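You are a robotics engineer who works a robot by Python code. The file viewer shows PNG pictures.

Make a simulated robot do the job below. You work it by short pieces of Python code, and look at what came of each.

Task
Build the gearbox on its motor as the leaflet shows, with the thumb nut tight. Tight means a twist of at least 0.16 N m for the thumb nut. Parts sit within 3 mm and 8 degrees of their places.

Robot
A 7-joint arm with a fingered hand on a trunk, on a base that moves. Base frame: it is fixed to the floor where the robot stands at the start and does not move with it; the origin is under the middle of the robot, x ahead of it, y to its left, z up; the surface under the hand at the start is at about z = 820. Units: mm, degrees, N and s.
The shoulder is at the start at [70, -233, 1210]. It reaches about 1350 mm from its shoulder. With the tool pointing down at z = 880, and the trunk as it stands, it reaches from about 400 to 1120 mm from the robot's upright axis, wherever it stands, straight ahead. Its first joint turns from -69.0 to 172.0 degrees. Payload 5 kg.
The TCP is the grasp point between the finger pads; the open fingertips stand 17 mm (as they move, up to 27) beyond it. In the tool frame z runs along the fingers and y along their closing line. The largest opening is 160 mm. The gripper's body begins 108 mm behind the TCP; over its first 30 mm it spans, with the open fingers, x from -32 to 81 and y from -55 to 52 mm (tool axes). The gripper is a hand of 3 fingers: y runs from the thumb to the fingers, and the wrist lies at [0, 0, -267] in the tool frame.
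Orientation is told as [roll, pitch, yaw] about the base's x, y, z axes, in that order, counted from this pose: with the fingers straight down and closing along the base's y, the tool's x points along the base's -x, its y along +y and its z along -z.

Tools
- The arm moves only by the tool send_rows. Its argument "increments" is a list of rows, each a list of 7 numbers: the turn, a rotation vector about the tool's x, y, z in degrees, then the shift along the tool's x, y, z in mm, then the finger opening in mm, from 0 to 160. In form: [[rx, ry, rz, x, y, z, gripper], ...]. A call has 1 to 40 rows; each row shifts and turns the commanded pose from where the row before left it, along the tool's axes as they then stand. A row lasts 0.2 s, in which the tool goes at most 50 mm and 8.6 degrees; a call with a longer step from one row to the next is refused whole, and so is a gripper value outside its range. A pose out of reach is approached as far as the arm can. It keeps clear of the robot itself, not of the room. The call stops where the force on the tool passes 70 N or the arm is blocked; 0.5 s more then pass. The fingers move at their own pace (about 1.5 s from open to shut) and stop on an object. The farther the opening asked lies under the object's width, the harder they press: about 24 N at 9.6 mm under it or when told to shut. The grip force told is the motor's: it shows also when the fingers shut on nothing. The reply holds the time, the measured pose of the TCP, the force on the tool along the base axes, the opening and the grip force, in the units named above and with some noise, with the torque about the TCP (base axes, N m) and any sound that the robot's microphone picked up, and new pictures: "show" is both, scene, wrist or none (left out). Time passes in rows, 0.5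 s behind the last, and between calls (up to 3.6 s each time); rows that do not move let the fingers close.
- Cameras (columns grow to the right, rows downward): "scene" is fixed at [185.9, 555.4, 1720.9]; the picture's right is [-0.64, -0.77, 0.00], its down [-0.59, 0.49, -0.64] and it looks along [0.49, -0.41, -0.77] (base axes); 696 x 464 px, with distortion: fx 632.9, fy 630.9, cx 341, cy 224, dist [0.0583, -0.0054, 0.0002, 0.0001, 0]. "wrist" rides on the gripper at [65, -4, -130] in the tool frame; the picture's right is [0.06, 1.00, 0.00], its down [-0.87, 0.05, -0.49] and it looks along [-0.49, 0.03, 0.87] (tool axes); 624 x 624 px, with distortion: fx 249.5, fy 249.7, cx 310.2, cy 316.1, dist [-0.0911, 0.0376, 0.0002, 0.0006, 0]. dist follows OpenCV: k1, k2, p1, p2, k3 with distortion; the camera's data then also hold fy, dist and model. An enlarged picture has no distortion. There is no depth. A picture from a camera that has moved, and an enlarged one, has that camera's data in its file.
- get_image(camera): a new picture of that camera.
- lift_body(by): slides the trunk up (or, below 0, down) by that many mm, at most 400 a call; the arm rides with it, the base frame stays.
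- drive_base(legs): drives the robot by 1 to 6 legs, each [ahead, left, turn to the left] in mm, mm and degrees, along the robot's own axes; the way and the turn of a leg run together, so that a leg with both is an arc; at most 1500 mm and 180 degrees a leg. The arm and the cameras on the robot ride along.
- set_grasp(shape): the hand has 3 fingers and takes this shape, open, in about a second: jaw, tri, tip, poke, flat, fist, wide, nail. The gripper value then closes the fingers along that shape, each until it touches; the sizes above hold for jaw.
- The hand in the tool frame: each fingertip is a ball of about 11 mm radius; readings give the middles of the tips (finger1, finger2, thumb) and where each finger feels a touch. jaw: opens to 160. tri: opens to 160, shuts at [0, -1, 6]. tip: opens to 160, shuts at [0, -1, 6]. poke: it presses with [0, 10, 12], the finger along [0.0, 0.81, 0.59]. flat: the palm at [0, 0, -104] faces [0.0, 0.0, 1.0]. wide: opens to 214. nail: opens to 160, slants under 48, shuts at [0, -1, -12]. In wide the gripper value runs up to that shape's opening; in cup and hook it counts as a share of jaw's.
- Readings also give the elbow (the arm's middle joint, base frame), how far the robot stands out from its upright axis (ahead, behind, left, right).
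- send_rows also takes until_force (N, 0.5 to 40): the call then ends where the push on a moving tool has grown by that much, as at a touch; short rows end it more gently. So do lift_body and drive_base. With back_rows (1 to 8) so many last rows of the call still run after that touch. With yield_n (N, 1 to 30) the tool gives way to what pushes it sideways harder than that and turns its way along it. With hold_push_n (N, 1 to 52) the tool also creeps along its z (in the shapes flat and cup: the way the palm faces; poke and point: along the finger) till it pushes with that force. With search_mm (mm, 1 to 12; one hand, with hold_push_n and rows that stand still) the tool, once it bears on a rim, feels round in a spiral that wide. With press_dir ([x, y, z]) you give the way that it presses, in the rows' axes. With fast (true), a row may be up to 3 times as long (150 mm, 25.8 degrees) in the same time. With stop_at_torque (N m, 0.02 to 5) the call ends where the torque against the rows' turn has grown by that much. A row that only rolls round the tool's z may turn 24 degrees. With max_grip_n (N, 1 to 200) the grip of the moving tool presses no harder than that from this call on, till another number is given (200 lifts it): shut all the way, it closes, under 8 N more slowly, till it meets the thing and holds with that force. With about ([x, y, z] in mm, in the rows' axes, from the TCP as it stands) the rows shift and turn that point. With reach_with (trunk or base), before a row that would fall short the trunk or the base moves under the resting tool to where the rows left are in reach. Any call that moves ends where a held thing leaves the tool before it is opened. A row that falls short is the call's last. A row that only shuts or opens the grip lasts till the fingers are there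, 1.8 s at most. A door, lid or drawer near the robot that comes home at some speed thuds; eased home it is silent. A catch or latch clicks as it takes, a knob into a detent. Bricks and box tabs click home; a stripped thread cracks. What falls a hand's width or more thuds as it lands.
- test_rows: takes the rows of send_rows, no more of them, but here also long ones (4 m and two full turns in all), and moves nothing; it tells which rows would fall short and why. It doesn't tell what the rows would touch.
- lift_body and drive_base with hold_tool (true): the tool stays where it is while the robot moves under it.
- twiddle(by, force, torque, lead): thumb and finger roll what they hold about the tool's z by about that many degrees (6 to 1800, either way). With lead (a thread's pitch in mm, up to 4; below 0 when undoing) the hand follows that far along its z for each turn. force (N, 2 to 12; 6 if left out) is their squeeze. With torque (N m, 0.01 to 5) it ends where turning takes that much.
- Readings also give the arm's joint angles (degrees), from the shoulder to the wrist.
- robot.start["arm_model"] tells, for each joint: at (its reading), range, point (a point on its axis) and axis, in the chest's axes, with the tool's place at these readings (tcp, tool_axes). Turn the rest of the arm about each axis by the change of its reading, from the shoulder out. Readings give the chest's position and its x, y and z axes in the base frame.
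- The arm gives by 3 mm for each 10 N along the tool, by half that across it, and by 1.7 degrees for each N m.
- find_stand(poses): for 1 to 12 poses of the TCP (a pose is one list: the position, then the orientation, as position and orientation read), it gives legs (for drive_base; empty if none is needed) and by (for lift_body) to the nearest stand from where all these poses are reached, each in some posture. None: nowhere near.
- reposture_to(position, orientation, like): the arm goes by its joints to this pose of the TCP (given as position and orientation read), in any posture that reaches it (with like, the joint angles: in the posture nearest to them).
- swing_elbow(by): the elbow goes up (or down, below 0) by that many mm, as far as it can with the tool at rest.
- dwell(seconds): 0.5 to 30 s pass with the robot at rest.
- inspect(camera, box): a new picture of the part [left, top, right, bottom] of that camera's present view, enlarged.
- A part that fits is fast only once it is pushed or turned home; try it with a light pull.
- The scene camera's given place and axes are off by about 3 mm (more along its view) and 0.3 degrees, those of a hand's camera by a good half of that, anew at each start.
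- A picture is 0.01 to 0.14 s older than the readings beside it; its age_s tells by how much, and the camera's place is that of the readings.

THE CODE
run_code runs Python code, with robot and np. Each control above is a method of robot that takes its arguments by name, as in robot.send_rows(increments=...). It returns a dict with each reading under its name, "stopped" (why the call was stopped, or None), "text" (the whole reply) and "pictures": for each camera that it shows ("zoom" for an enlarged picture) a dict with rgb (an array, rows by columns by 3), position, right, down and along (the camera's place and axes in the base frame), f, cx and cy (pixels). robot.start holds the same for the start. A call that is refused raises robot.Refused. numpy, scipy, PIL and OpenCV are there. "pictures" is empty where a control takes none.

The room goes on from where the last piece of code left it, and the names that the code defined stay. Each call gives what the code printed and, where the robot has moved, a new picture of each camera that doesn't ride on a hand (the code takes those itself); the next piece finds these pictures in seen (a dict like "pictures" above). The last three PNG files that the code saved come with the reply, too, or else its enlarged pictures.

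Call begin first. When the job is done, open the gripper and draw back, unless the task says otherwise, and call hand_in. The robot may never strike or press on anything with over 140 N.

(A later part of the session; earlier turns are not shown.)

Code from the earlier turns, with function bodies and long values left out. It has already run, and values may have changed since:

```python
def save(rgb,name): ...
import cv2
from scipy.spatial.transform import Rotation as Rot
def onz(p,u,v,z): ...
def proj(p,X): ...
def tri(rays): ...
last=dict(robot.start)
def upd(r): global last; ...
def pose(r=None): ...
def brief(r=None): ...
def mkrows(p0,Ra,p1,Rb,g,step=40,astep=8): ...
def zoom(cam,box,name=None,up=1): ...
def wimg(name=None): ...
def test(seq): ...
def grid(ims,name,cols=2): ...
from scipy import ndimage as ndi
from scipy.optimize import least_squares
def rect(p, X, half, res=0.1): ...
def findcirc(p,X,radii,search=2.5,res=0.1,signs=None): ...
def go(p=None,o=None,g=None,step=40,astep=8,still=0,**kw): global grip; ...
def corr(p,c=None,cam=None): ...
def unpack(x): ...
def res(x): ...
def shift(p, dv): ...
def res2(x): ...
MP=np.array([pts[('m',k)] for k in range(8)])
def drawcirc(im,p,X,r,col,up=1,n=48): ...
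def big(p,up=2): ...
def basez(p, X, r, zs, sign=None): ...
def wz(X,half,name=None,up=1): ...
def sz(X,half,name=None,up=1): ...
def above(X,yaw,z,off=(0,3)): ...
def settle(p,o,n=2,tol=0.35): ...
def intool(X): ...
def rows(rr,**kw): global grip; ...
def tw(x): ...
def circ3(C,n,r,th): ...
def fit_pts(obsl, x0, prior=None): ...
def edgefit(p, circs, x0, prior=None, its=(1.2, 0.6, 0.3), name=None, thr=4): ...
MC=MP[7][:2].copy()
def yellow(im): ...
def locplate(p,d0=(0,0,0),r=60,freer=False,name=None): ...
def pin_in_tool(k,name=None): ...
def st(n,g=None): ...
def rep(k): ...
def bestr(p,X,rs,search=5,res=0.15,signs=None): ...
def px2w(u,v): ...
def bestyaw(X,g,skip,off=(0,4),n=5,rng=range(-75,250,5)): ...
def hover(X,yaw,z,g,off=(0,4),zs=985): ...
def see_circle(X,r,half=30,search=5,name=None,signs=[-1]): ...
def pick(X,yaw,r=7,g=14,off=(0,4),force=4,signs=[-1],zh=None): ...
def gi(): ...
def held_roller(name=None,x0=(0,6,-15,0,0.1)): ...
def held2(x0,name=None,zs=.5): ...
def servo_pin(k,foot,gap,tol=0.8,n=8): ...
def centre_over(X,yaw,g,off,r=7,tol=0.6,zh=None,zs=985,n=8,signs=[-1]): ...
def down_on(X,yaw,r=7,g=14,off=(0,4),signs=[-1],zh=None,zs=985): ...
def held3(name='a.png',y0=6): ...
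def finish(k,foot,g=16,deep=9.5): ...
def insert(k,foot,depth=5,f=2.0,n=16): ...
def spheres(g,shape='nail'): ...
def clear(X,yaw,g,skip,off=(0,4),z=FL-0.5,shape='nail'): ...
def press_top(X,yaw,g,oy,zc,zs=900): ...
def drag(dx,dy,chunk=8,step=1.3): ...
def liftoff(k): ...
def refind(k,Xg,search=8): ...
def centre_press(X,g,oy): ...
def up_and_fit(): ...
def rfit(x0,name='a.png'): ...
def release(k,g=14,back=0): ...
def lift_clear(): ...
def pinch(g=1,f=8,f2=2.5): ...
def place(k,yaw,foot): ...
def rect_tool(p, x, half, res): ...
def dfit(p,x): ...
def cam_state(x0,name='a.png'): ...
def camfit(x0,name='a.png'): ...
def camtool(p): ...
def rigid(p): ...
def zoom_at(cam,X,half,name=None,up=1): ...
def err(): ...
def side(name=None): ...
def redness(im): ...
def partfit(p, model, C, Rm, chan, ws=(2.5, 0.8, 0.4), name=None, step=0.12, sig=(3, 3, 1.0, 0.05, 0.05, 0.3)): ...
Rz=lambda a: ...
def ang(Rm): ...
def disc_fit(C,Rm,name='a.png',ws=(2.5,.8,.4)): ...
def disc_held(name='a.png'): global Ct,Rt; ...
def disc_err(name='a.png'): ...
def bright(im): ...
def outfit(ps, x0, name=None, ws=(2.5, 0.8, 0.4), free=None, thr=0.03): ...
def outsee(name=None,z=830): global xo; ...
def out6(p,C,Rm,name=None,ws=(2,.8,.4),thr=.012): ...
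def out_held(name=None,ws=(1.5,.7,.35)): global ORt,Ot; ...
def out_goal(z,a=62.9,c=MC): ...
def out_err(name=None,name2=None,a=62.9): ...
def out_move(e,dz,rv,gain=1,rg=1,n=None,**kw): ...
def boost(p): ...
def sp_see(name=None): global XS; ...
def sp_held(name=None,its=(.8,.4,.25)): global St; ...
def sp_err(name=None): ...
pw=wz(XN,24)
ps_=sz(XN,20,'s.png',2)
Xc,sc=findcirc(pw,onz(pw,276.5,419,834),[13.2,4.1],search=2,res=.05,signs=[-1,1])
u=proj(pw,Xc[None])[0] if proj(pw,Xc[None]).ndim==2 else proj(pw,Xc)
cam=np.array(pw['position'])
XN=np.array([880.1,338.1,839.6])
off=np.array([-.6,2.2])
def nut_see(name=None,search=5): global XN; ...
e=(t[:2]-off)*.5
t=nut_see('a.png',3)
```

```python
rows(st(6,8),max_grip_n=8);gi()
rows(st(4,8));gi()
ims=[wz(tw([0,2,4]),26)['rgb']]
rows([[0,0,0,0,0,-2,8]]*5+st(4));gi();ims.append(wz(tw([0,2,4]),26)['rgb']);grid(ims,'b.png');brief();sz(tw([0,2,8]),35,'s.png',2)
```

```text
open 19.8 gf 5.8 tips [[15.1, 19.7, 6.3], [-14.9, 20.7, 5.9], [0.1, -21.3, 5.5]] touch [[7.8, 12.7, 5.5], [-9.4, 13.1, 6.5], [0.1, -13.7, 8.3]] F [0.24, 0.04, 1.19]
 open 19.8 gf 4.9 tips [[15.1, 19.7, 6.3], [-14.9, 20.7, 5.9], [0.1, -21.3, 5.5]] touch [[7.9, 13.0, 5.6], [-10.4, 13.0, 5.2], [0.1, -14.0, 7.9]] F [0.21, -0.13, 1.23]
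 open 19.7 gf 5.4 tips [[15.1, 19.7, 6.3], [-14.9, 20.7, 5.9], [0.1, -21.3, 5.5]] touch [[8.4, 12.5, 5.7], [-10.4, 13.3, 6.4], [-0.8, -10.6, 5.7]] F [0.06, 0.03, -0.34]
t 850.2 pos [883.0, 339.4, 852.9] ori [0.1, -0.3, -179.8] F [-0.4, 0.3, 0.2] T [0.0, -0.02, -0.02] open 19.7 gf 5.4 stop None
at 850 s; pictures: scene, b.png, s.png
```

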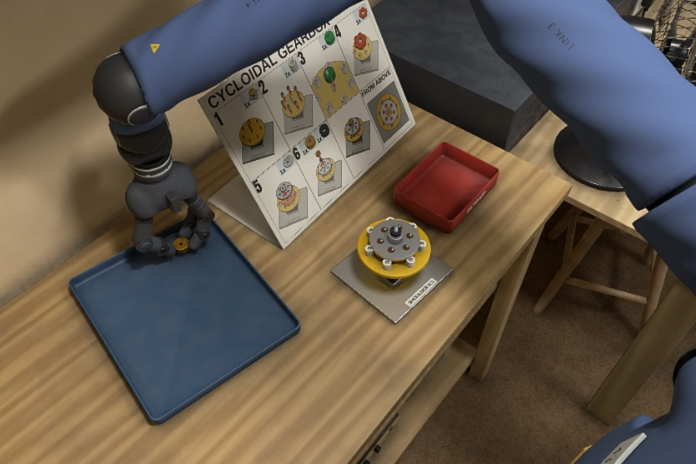

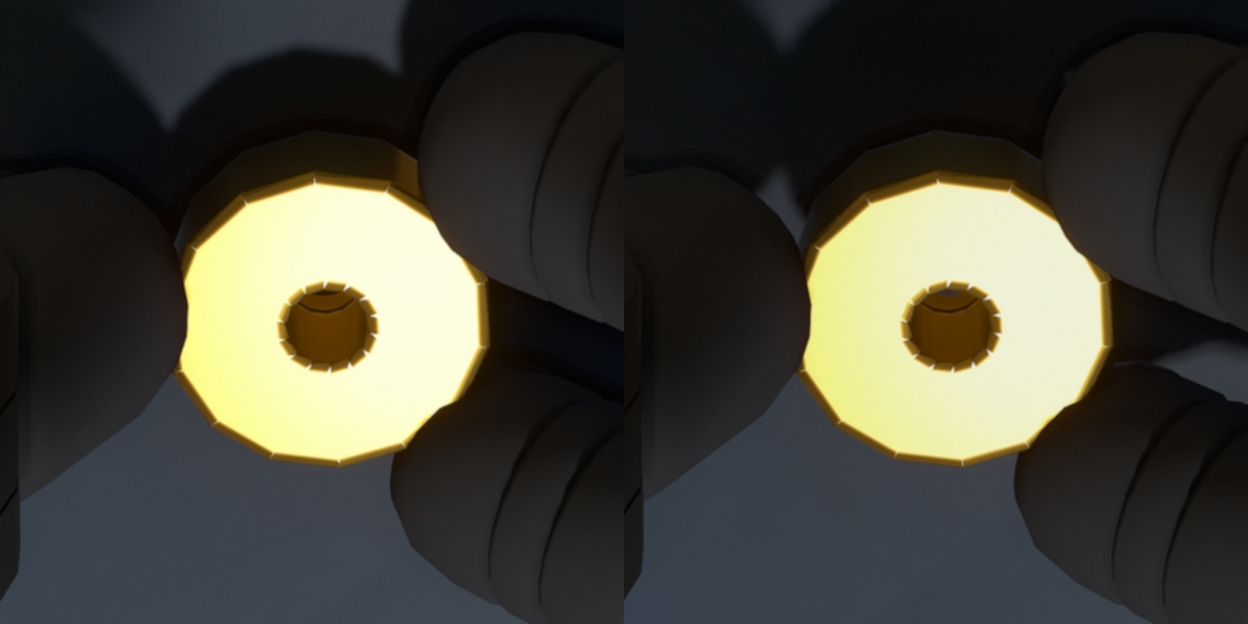

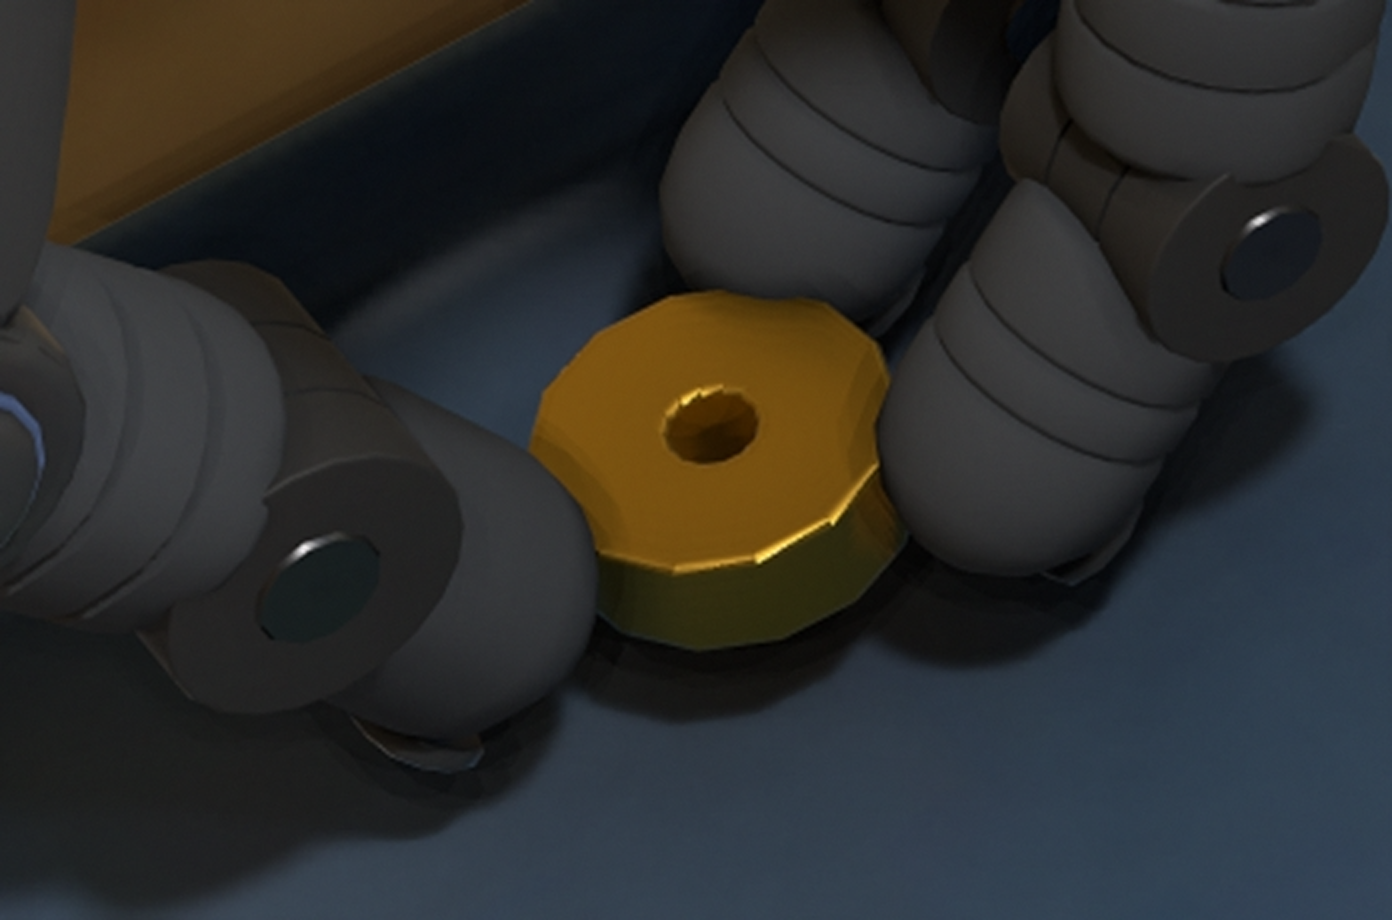

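```python
def poly(R,z,a0=-180,a1=180,m=5):
    Q=[];N=[]
    for k in range(14):
        a,b=2*np.pi*k/14,2*np.pi*(k+1)/14;A=R*np.array([np.cos(a),np.sin(a)]);B=R*np.array([np.cos(b),np.sin(b)])
        for t in np.linspace(.2,.8,m): Q.append([*(A*(1-t)+B*t),z]);N.append([np.cos((a+b)/2),np.sin((a+b)/2),0])
    return np.array(Q),np.array(N)
NP=np.array([13.2,4.4,13.9,9.4,3.4,9.6])
def nutmodel(NP,camdir):
    o=[]
    for (R,z,m,sel) in((NP[0],0,6,None),(NP[1],0,2,None),(NP[2],-NP[3],6,.45),(NP[4],-NP[5],3,-.75)):
        Q,N=poly(R,z,m=m);c=N[:,:2]@camdir
        k=np.ones(len(Q),bool) if sel is None else (c>sel if sel>0 else c<sel);o.append((Q[k],N[k]))
    return np.vstack([a for a,b in o]),np.vstack([b for a,b in o]),np.concatenate([np.full(len(a),i) for i,(a,b) in enumerate(o)])
def nut6(p,C,Rm,name=None,ws=(.8,.4,.25),calib=False,thr=.01,zs=.7):
    global NP
    Y=ndi.gaussian_filter(np.sqrt(np.asarray(p['rgb']).astype(float)/255),(.8,.8,0));C0=np.array(C,float);R0_=Rm.copy();x=np.zeros(12);sc=np.linalg.norm(C0-p['position'])/p['f']
    cd=(Rm.T@(np.array(p['position'])-C0))[:2];cd/=np.linalg.norm(cd)
    def pts(x):
        Q,N,I=nutmodel(NP+x[6:],cd);Rm=Rot.from_rotvec(x[3:6]).as_matrix()@R0_;return C0+x[:3]+Q@Rm.T,N@Rm.T,Rm,I
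    sig=np.r_[3,3,.01,1e-4,1e-4,.3,.5,.5,.01,2,.01,2] if calib else np.r_[3,3,zs,.1,.1,.3,[1e-4]*6]
    for w in ws:
        X,N,Rm,I=pts(x);uv=proj(p,X);nn=(proj(p,X+N*.1)-uv)*10;t=proj(p,X+np.cross(Rm[:,2],N)*.1)-uv
        n=np.c_[t[:,1],-t[:,0]];n/=np.linalg.norm(n,axis=1)[:,None];ss=np.arange(-w,w,.02);Q=uv[:,None]+nn[:,None]*ss[None,:,None]
        v=np.stack([ndi.map_coordinates(Y[...,c],[Q[...,1],Q[...,0]],order=1,mode='nearest') for c in range(3)],-1)
        g=np.abs(np.gradient(v,axis=1)).sum(2)*10*np.exp(-.5*(ss/w*1.2)**2);j=g.argmax(1)
        ok=(g.max(1)>thr)&(j>0)&(j<len(ss)-1);q=Q[np.arange(len(j)),j]
        s=least_squares(lambda x:np.r_[(((proj(p,pts(x)[0])-q)*n).sum(1)*sc)[ok]/.04,x/sig],x,loss='cauchy',x_scale=np.minimum(sig,1));x=s.x
    X,N,Rm,I=pts(x)
    if calib: NP=NP+x[6:];print('NP',NP)
    if name:
        o=big(p,2)
        for a in q[ok]: cv2.circle(o,(int(a[0]*2+1),int(a[1]*2+1)),3,(0,255,0),-1)
        for a in proj(p,X): cv2.circle(o,(int(a[0]*2+1),int(a[1]*2+1)),2,(255,0,0),-1)
        save(o,name)
    return C0+x[:3],Rm,int(ok.sum()),round(float(np.median(np.abs(s.fun))*.04),3)
C0=onz(pw,u[0],u[1],839.6);v=onz(pw,545/2,508/2,839.6)-C0;a0=np.degrees(np.arctan2(v[1],v[0]));print(a0,np.linalg.norm(v))
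Cn,Rn,n_,e_=nut6(pw,C0,Rz(a0),'b.png',calib=True);print(Cn,ang(Rn),n_,e_)
Nt=np.array([-.6,2.7,2.9]);NRt=pose()[1].T@Rn
def nut_held(name=None,ws=(.8,.4,.25)):
    global Nt,NRt
    P,R=pose();p=wz(P+R@Nt,22);C,Rm,n,e=nut6(p,P+R@Nt,R@NRt,name,ws);Nt,NRt=intool(C),R.T@Rm
    print(' nut tool',Nt,'axis base',np.degrees(Rm[:2,2]),'axis tool',np.degrees(NRt[:2,2]),'ang',round(ang(Rm),2),n,e);return C,Rm
nut_held(ws=(1.5,.8,.4,.25));rows(st(8));nut_held('a.png');gi()
```

```text
10.147433706814741 12.968762194154085
NP [13.03  4.24 13.9  10.13  3.4   9.76]
[879.92 338.15 839.6 ] 10.028701276089787 148 0.009
 nut tool [-0.58  2.45  3.87] axis base [ 0.76 -0.61] axis tool [0.46 0.71] ang 8.89 149 0.01
 nut tool [-0.63  2.42  4.02] axis base [ 0.74 -0.58] axis tool [0.44 0.68] ang 8.89 144 0.009
 open 19.7 gf 5.4 tips [[15.1, 19.7, 6.3], [-14.9, 20.7, 5.9], [0.1, -21.3, 5.5]] touch [[8.0, 12.9, 6.4], [-9.5, 12.9, 6.1], [-0.3, -10.9, 4.9]] F [0.11, 0.01, -0.54]
at 852 s; pictures: scene, b.png, a.png
```

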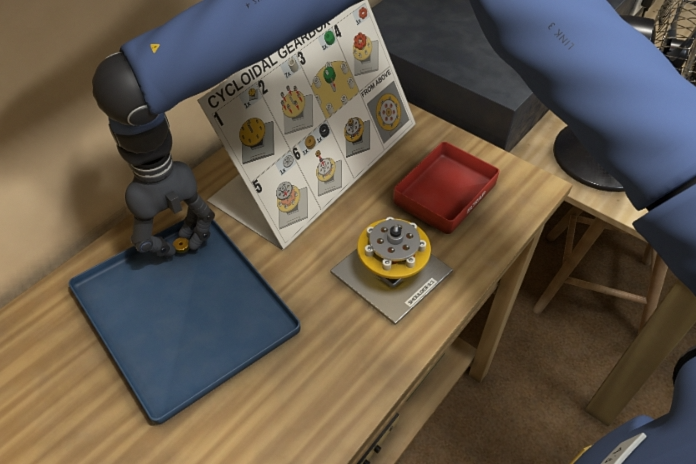

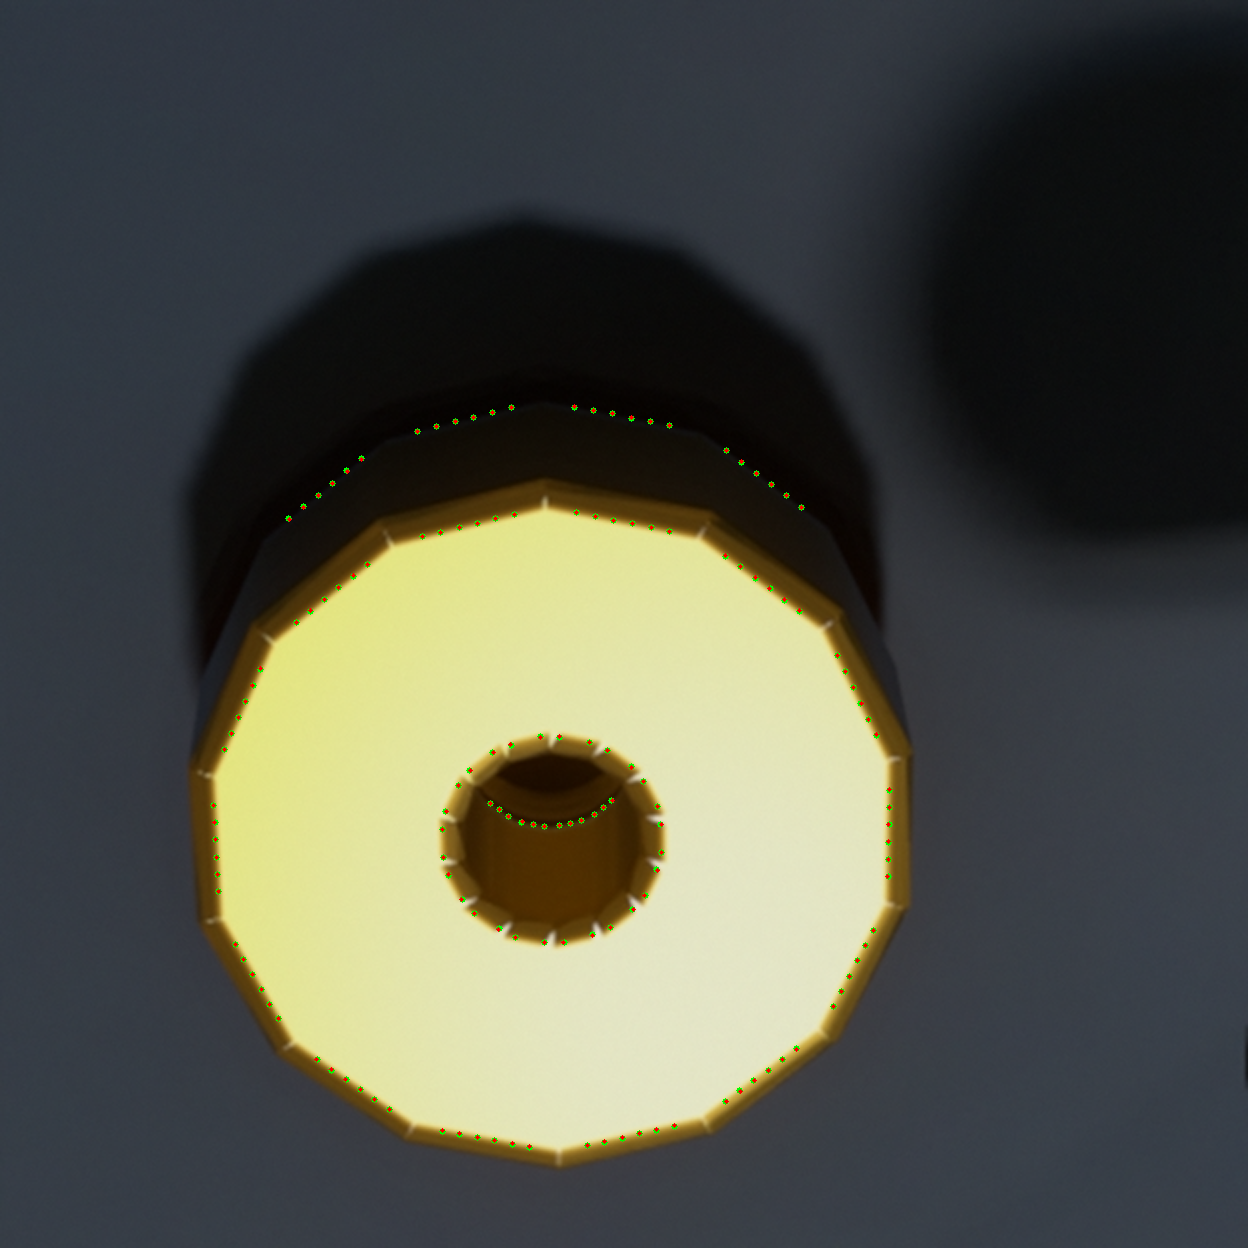

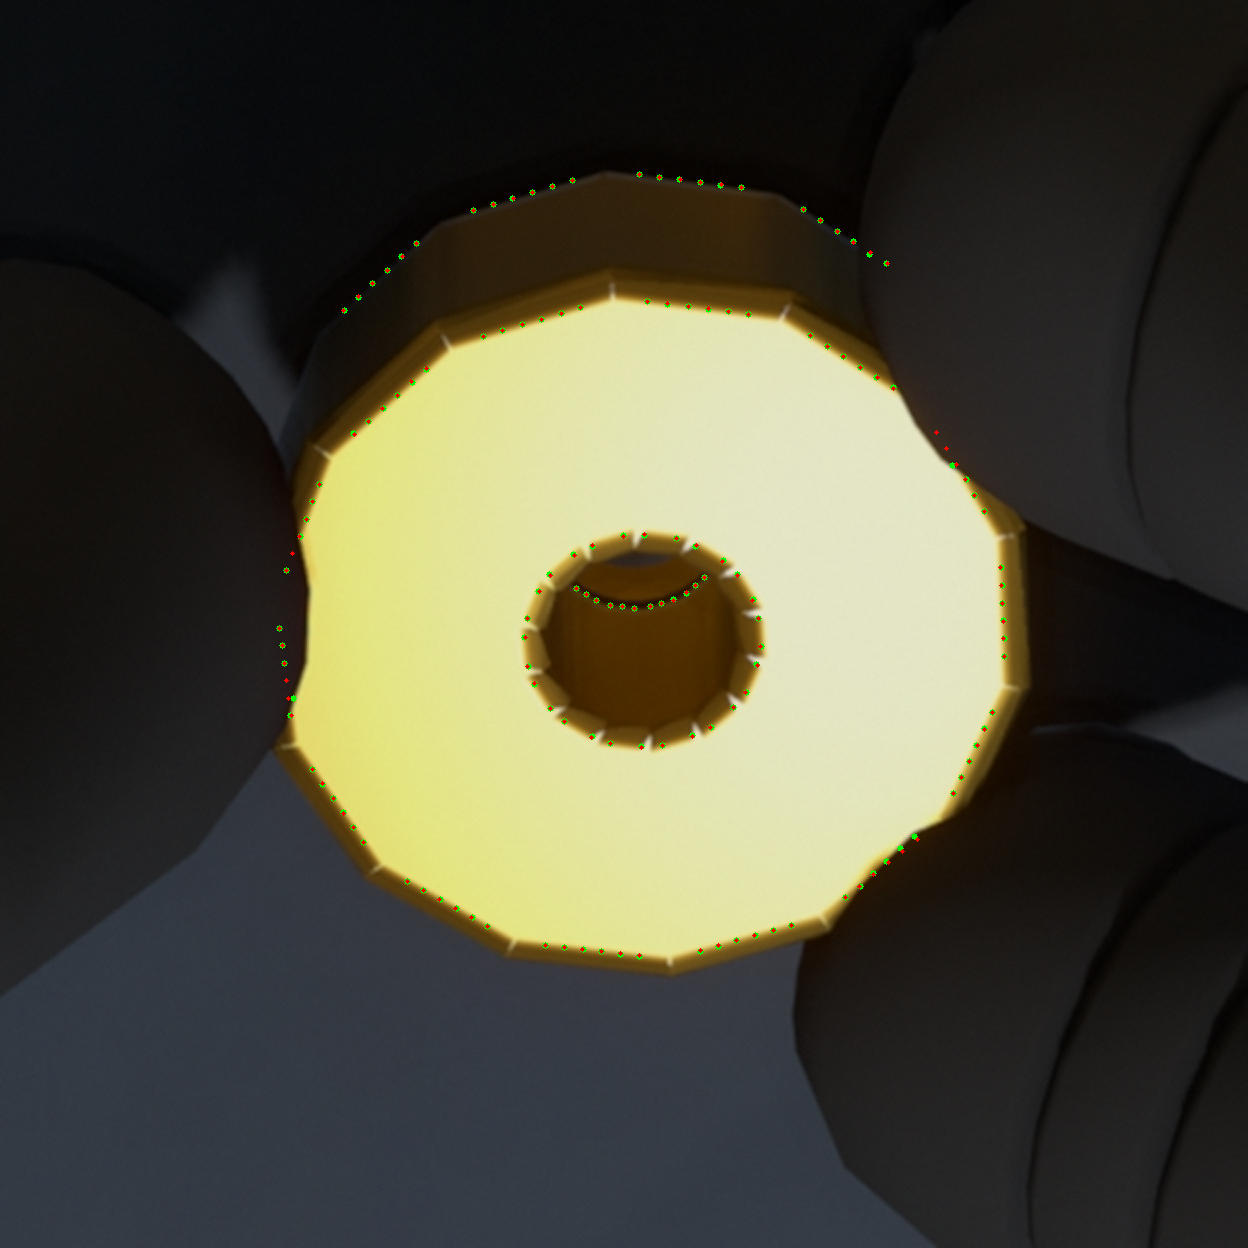

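```python
nut_held();nut_held()
rows(st(20));nut_held();nut_held();gi()
```

```text
nut tool [-0.63  2.42  4.01] axis base [ 0.7  -0.58] axis tool [0.39 0.68] ang 8.98 144 0.009
 nut tool [-0.63  2.42  4.01] axis base [ 0.68 -0.52] axis tool [0.38 0.62] ang 8.87 150 0.009
 nut tool [-0.68  2.37  3.77] axis base [-1.04  0.18] axis tool [-1.34 -0.09] ang 9.32 148 0.012
 nut tool [-0.64  2.39  3.64] axis base [-0.92  0.1 ] axis tool [-1.22 -0.01] ang 9.28 146 0.011
 open 20.0 gf 5.9 tips [[15.8, 19.3, 5.3], [-14.9, 20.7, 5.9], [0.1, -21.3, 5.5]] touch [[8.8, 12.6, 5.5], [-10.1, 13.4, 6.2], [-1.0, -11.2, 5.2]] F [-0.02, -0.04, -0.44]
at 856 s; pictures: scene, 1541_zoom.png, 1543_zoom.png, 1544_zoom.png
```

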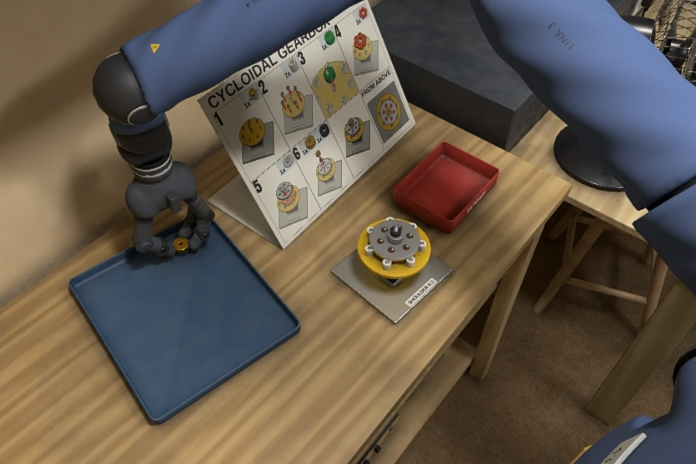

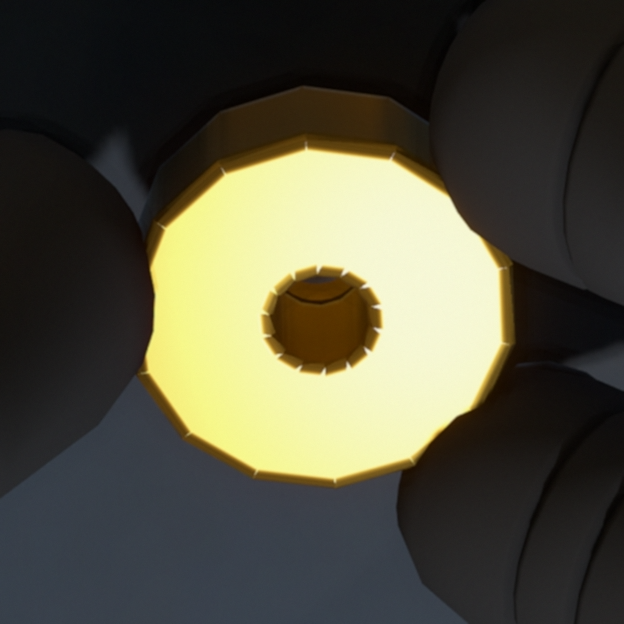

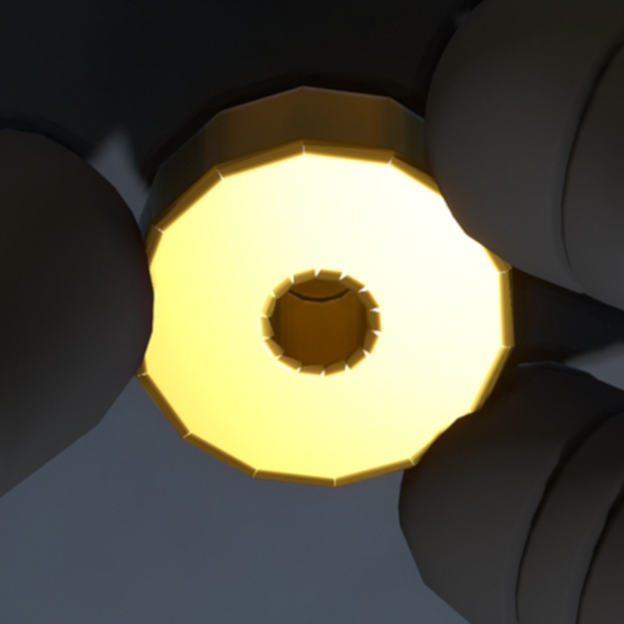

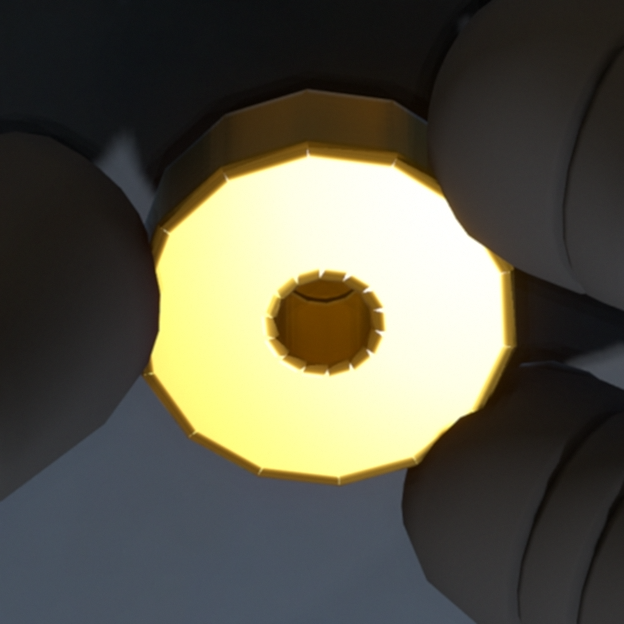

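```python
rows([[0,0,0,0,0,-8,8]]*3+st(1))
P,R=pose(); go([P[0]-20,P[1]+10,1003],None,step=16,still=1); gi()
go(above(MC,185,1003,Nt[:2]),[0,0,185],step=14,astep=5,still=3); brief(); gi()
NH=14.7
def nut_err(name=None):
    C,Rm=nut_held(name);t,d=pin_in_tool(7);tg=MP[7]+d[0];foot=C-NH*Rm[:,2];P,R=pose()
    h=foot[2]-tg[2];e=R.T@np.r_[(tg-foot)[:2],0]+[.25,0,0]
    rv=R.T@np.degrees(np.cross(Rm[:,2],[0,0,1]))
    print('  e',e[:2],'foot above tip',round(h,2),'rot',rv,'F',last.get('mean force') or last['contact_force'],d);return e,h,rv
def nut_move(e,dz,rv,gain=1,rg=1,n=None,**kw):
    P,R=pose();v=gain*e+R.T@np.array([0,0,-dz]);n=n or int(max(2,np.ceil(np.linalg.norm(v)/4)))
    return rows([list(rg*rv/n)+list(v/n)+[8]]*n+st(3),about=[float(x) for x in Nt+[0,0,NH]],**kw)
e,h,rv=nut_err()
nut_move(e,h-12,rv); brief()
e,h,rv=nut_err('a.png'); sz(np.r_[MC,960],35,'s.png',2)
```

```text
open 20.0 gf 5.7 tips [[15.8, 19.3, 5.3], [-14.9, 20.7, 5.9], [0.1, -21.3, 5.5]] touch [[8.9, 13.0, 4.8], [-11.0, 12.9, 5.9], [-1.6, -10.2, 5.0]] F None
t 864.9 pos [617.4, 86.6, 1002.8] ori [0.4, 0.0, -175.3] F [0.3, -0.1, -0.3] T [-0.02, 0.01, 0.0] open 20.7 gf 5.7 stop None
 open 20.7 gf 5.7 tips [[15.8, 19.3, 5.3], [-14.9, 21.1, 5.6], [0.5, -20.2, 4.0]] touch [[8.6, 14.1, 5.6], [-9.4, 13.9, 5.8], [-0.7, -10.2, 3.9]] F [0.09, -0.07, -0.65]
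 nut tool [-0.61  2.66  3.49] axis base [-1.2   0.89] axis tool [-1.12 -0.59] ang 14.08 148 0.035
  e [-1.36 -0.72] foot above tip 33.17 rot [ 0.99 -1.12 -0.01] F [0.09, -0.07, -0.65] (array([-0.17,  1.42, -0.51]), 117, 0.069)
t 866.8 pos [616.0, 85.7, 982.2] ori [-0.6, -0.7, -174.9] F [0.0, 0.2, -1.3] T [0.01, -0.01, 0.03] open 19.9 gf 5.7 stop None
 nut tool [-0.61  2.65  3.94] axis base [ 0.37 -1.08] axis tool [-0.43  0.51] ang 14.82 148 0.024
  e [ 0.4  -0.76] foot above tip 10.69 rot [-1.11  0.27  0.01] F [-0.22, -0.07, -0.63] (array([-0.26,  1.28,  0.87]), 116, 0.071)
at 867 s; pictures: scene, a.png, s.png
```

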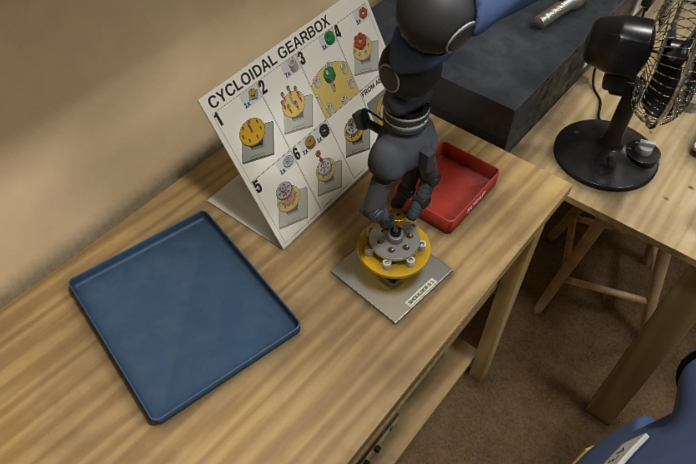

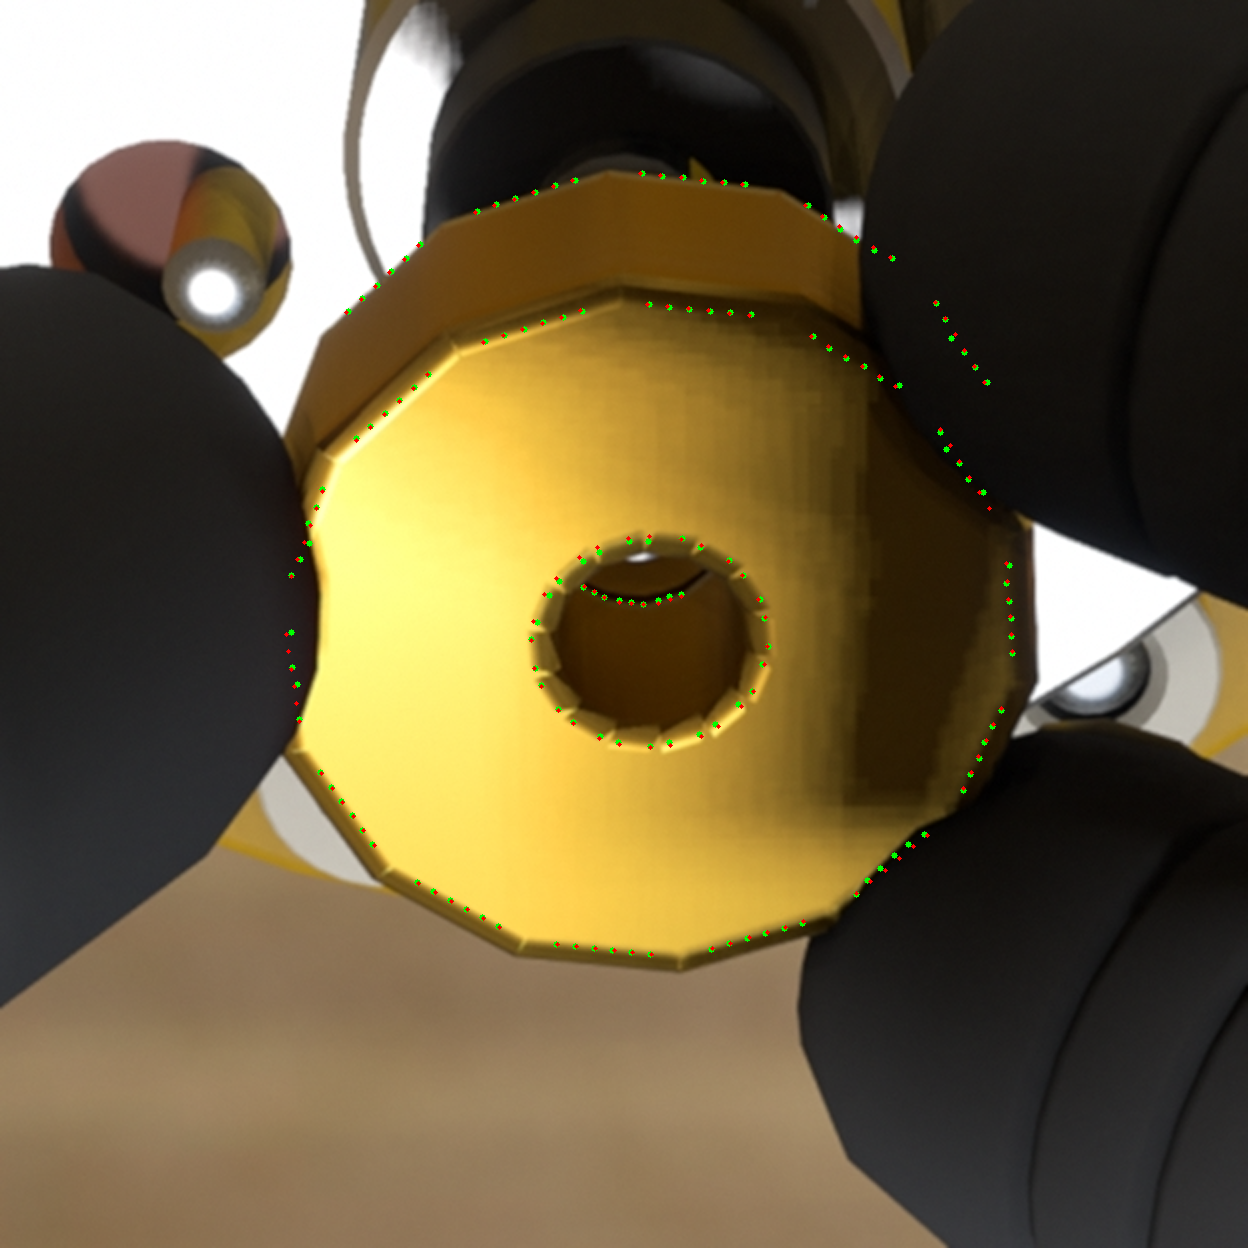

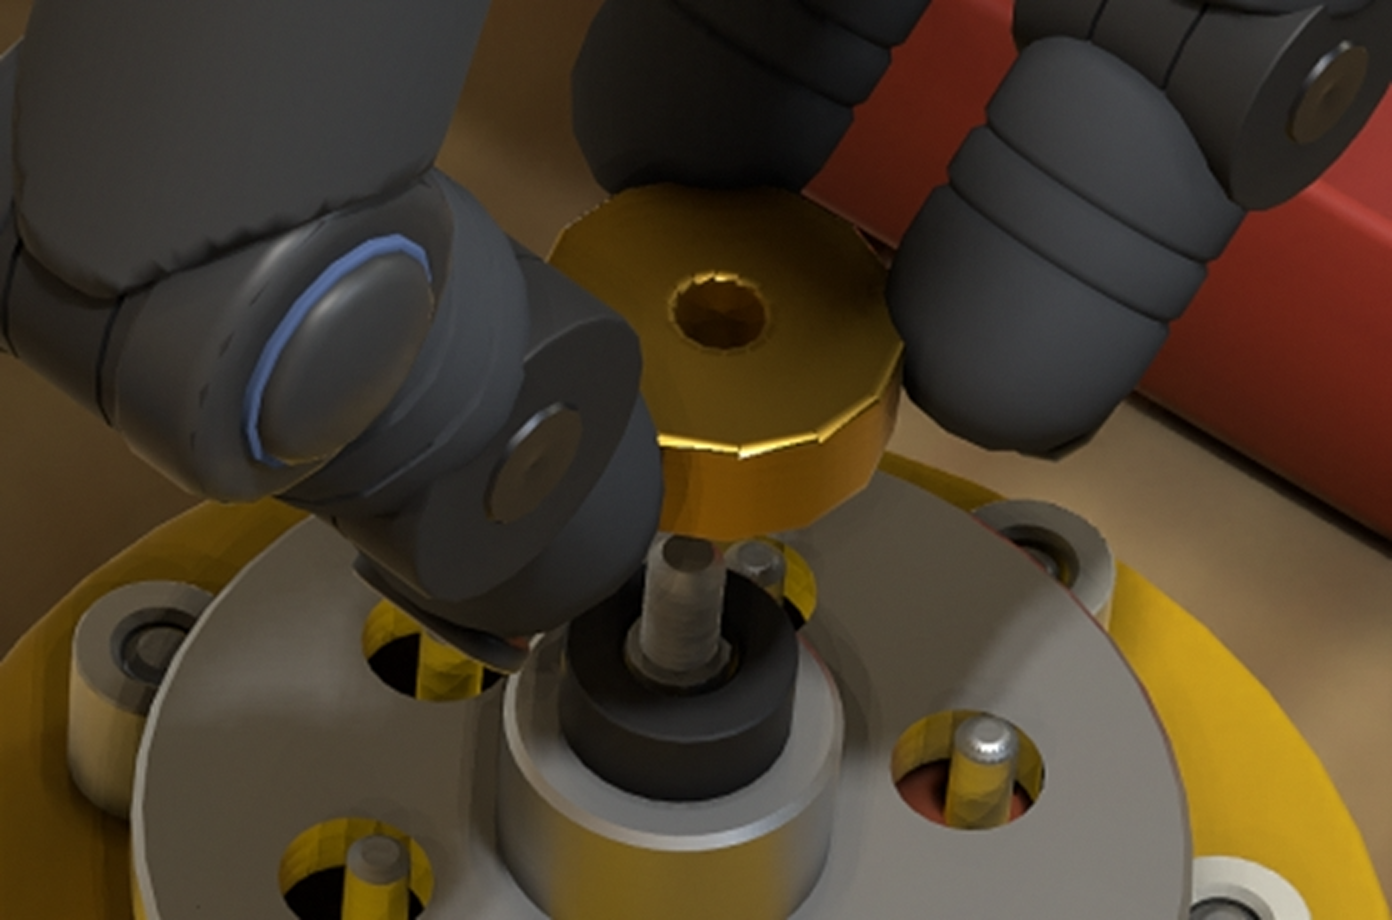

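```python
nut_move(e,h-3,rv,.7,.7); brief()
e,h,rv=nut_err()
for it in range(3):
    if np.hypot(*e[:2])<0.6: break
    nut_move(e,0,rv,.55,0); e,h,rv=nut_err()
nut_move(e,h+7,rv,.3,0,n=14,until_force=1.6); brief(); rows(st(3))
e,h,rv=nut_err('a.png'); sz(np.r_[MC,955],35,'s.png',2)
```

```text
t 867.9 pos [615.9, 86.9, 972.9] ori [0.1, -0.9, -174.9] F [0.3, -0.6, -0.6] T [-0.01, -0.02, 0.0] open 19.9 gf 6.3 stop None
 nut tool [-0.56  2.67  3.84] axis base [ 0.55 -0.62] axis tool [-0.41  0.76] ang 14.44 153 0.028
  e [0.72 0.02] foot above tip 2.92 rot [-0.66  0.49  0.01] F [0.22, -0.06, -0.73] (array([ 0.03,  1.55, -0.53]), 123, 0.079)
 nut tool [-0.56  2.65  3.83] axis base [ 0.49 -0.39] axis tool [-0.44  0.53] ang 14.38 153 0.023
  e [ 0.08 -0.12] foot above tip 3.2 rot [-0.43  0.46  0.01] F [0.27, -0.36, -0.27] (array([-0.11,  1.69,  0.51]), 122, 0.085)
t 872.0 pos [615.6, 88.4, 966.3] ori [0.2, -0.9, -174.9] F [0.2, -1.7, -1.2] T [-0.02, -0.04, -0.02] open 19.8 gf 6.2 stop stopped in row 12: the force on the tool changed by as much as was asked; the commanded pose now lies on the row's line, as far along as the tool got
 nut tool [-0.62  2.83  3.96] axis base [0.72 0.62] axis tool [-0.13 -0.35] ang 14.42 152 0.024
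  e [0.27 0.47] foot above tip -3.92 rot [ 0.55  0.77 -0.01] F [-0.01, -1.74, -0.45] (array([-0.78,  2.17, -0.4 ]), 120, 0.087)
at 873 s; pictures: scene, a.png, s.png
```

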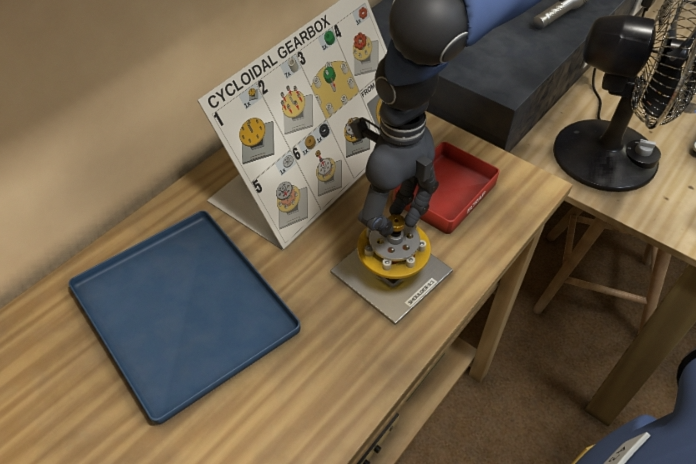

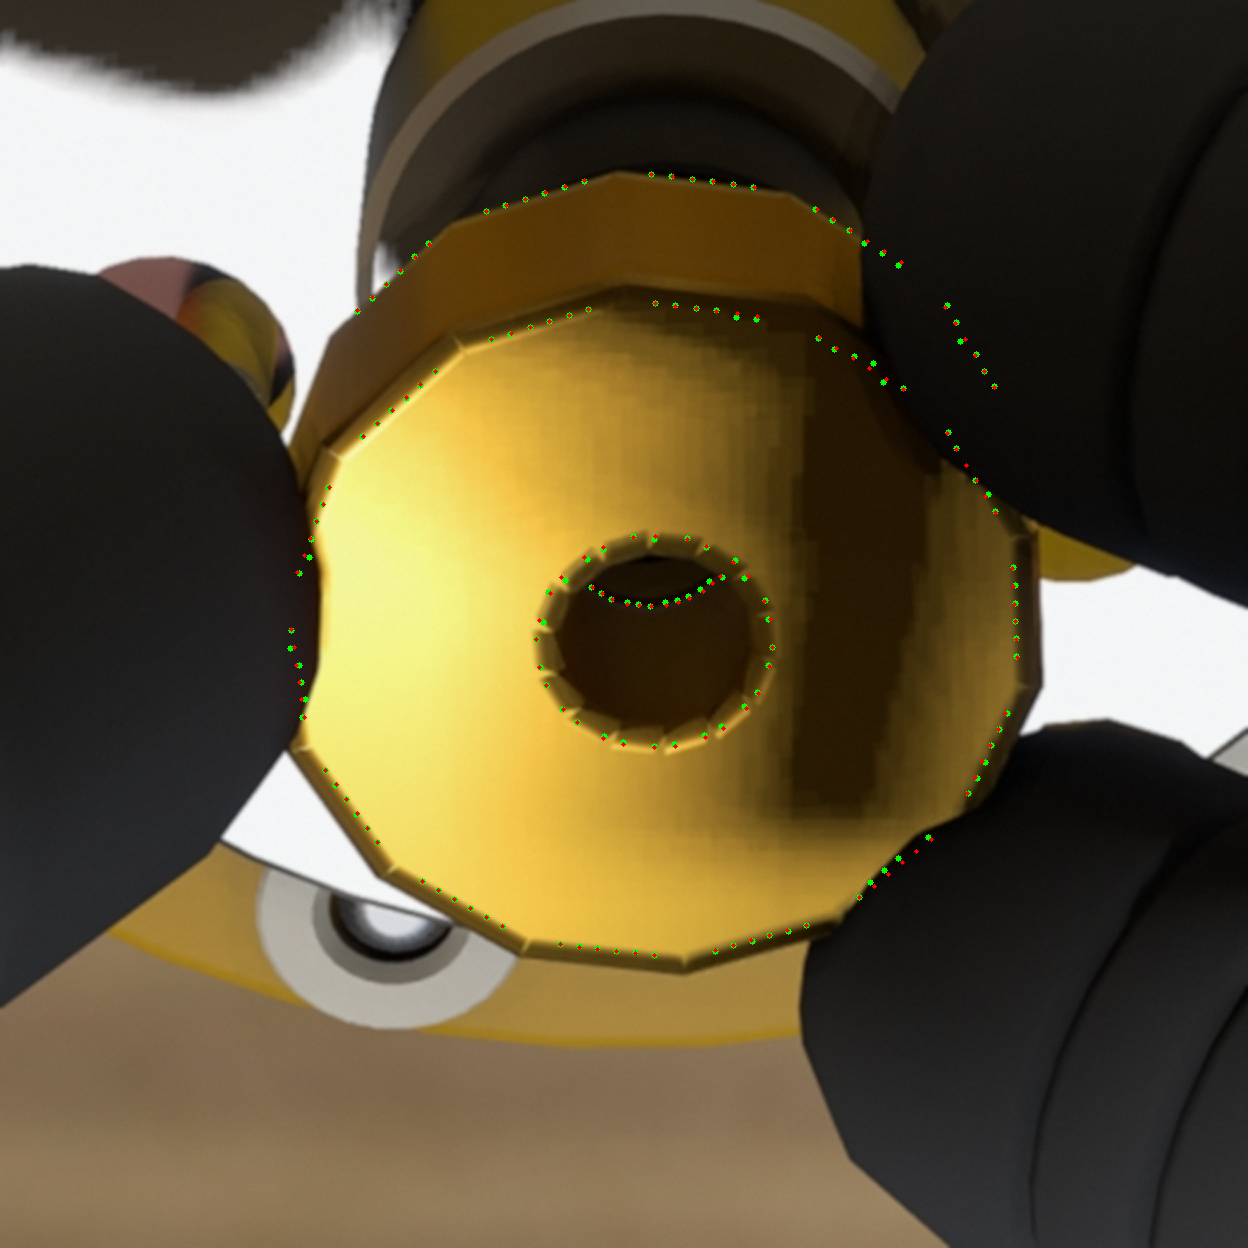

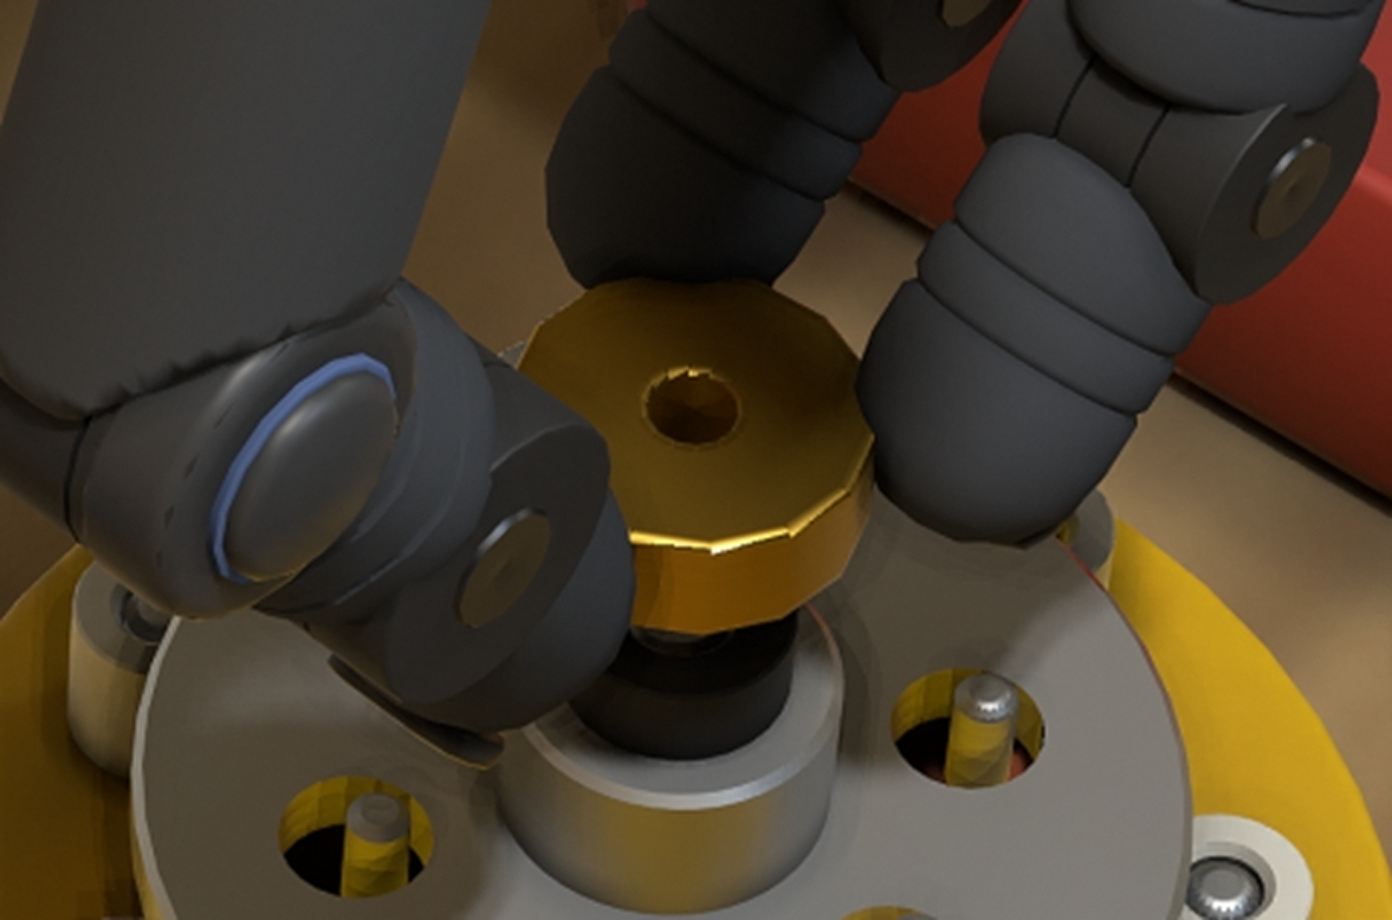

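```python
rows([[0,0,0,0,0.4,0,8]]+st(3)); print(last['mean force'])
rows([[0,0,0,0,0,0.5,8]]*10,until_force=2.2); brief(); rows(st(4))
e,h,rv=nut_err('a.png'); gi(); sz(np.r_[MC,955],35,'s.png',2)
```

```text
[-0.09, -0.25, -0.46]
t 874.7 pos [616.2, 87.3, 967.6] ori [0.2, -0.9, -174.9] F [0.8, -1.2, -0.9] T [-0.01, 0.0, -0.01] open 20.3 gf 7.2 stop stopped in row 3: the force on the tool changed by as much as was asked; the commanded pose now lies on the row's line, as far along as the tool got
 nut tool [-0.7   2.09  3.95] axis base [-0.28  1.88] axis tool [-1.01 -1.69] ang 14.29 150 0.024
  e [0.21 0.49] foot above tip -4.26 rot [ 1.89 -0.11 -0.03] F [-0.24, -0.9, -0.38] (array([-0.11,  1.46,  1.36]), 120, 0.075)
 open 19.9 gf 5.9 tips [[14.9, 19.1, 5.6], [-14.8, 19.8, 5.4], [0.5, -20.7, 4.8]] touch [[8.7, 13.2, 6.1], [-10.4, 13.1, 6.7], [-1.0, -11.2, 4.7]] F [-0.24, -0.9, -0.38]
at 876 s; pictures: scene, a.png, s.png
```

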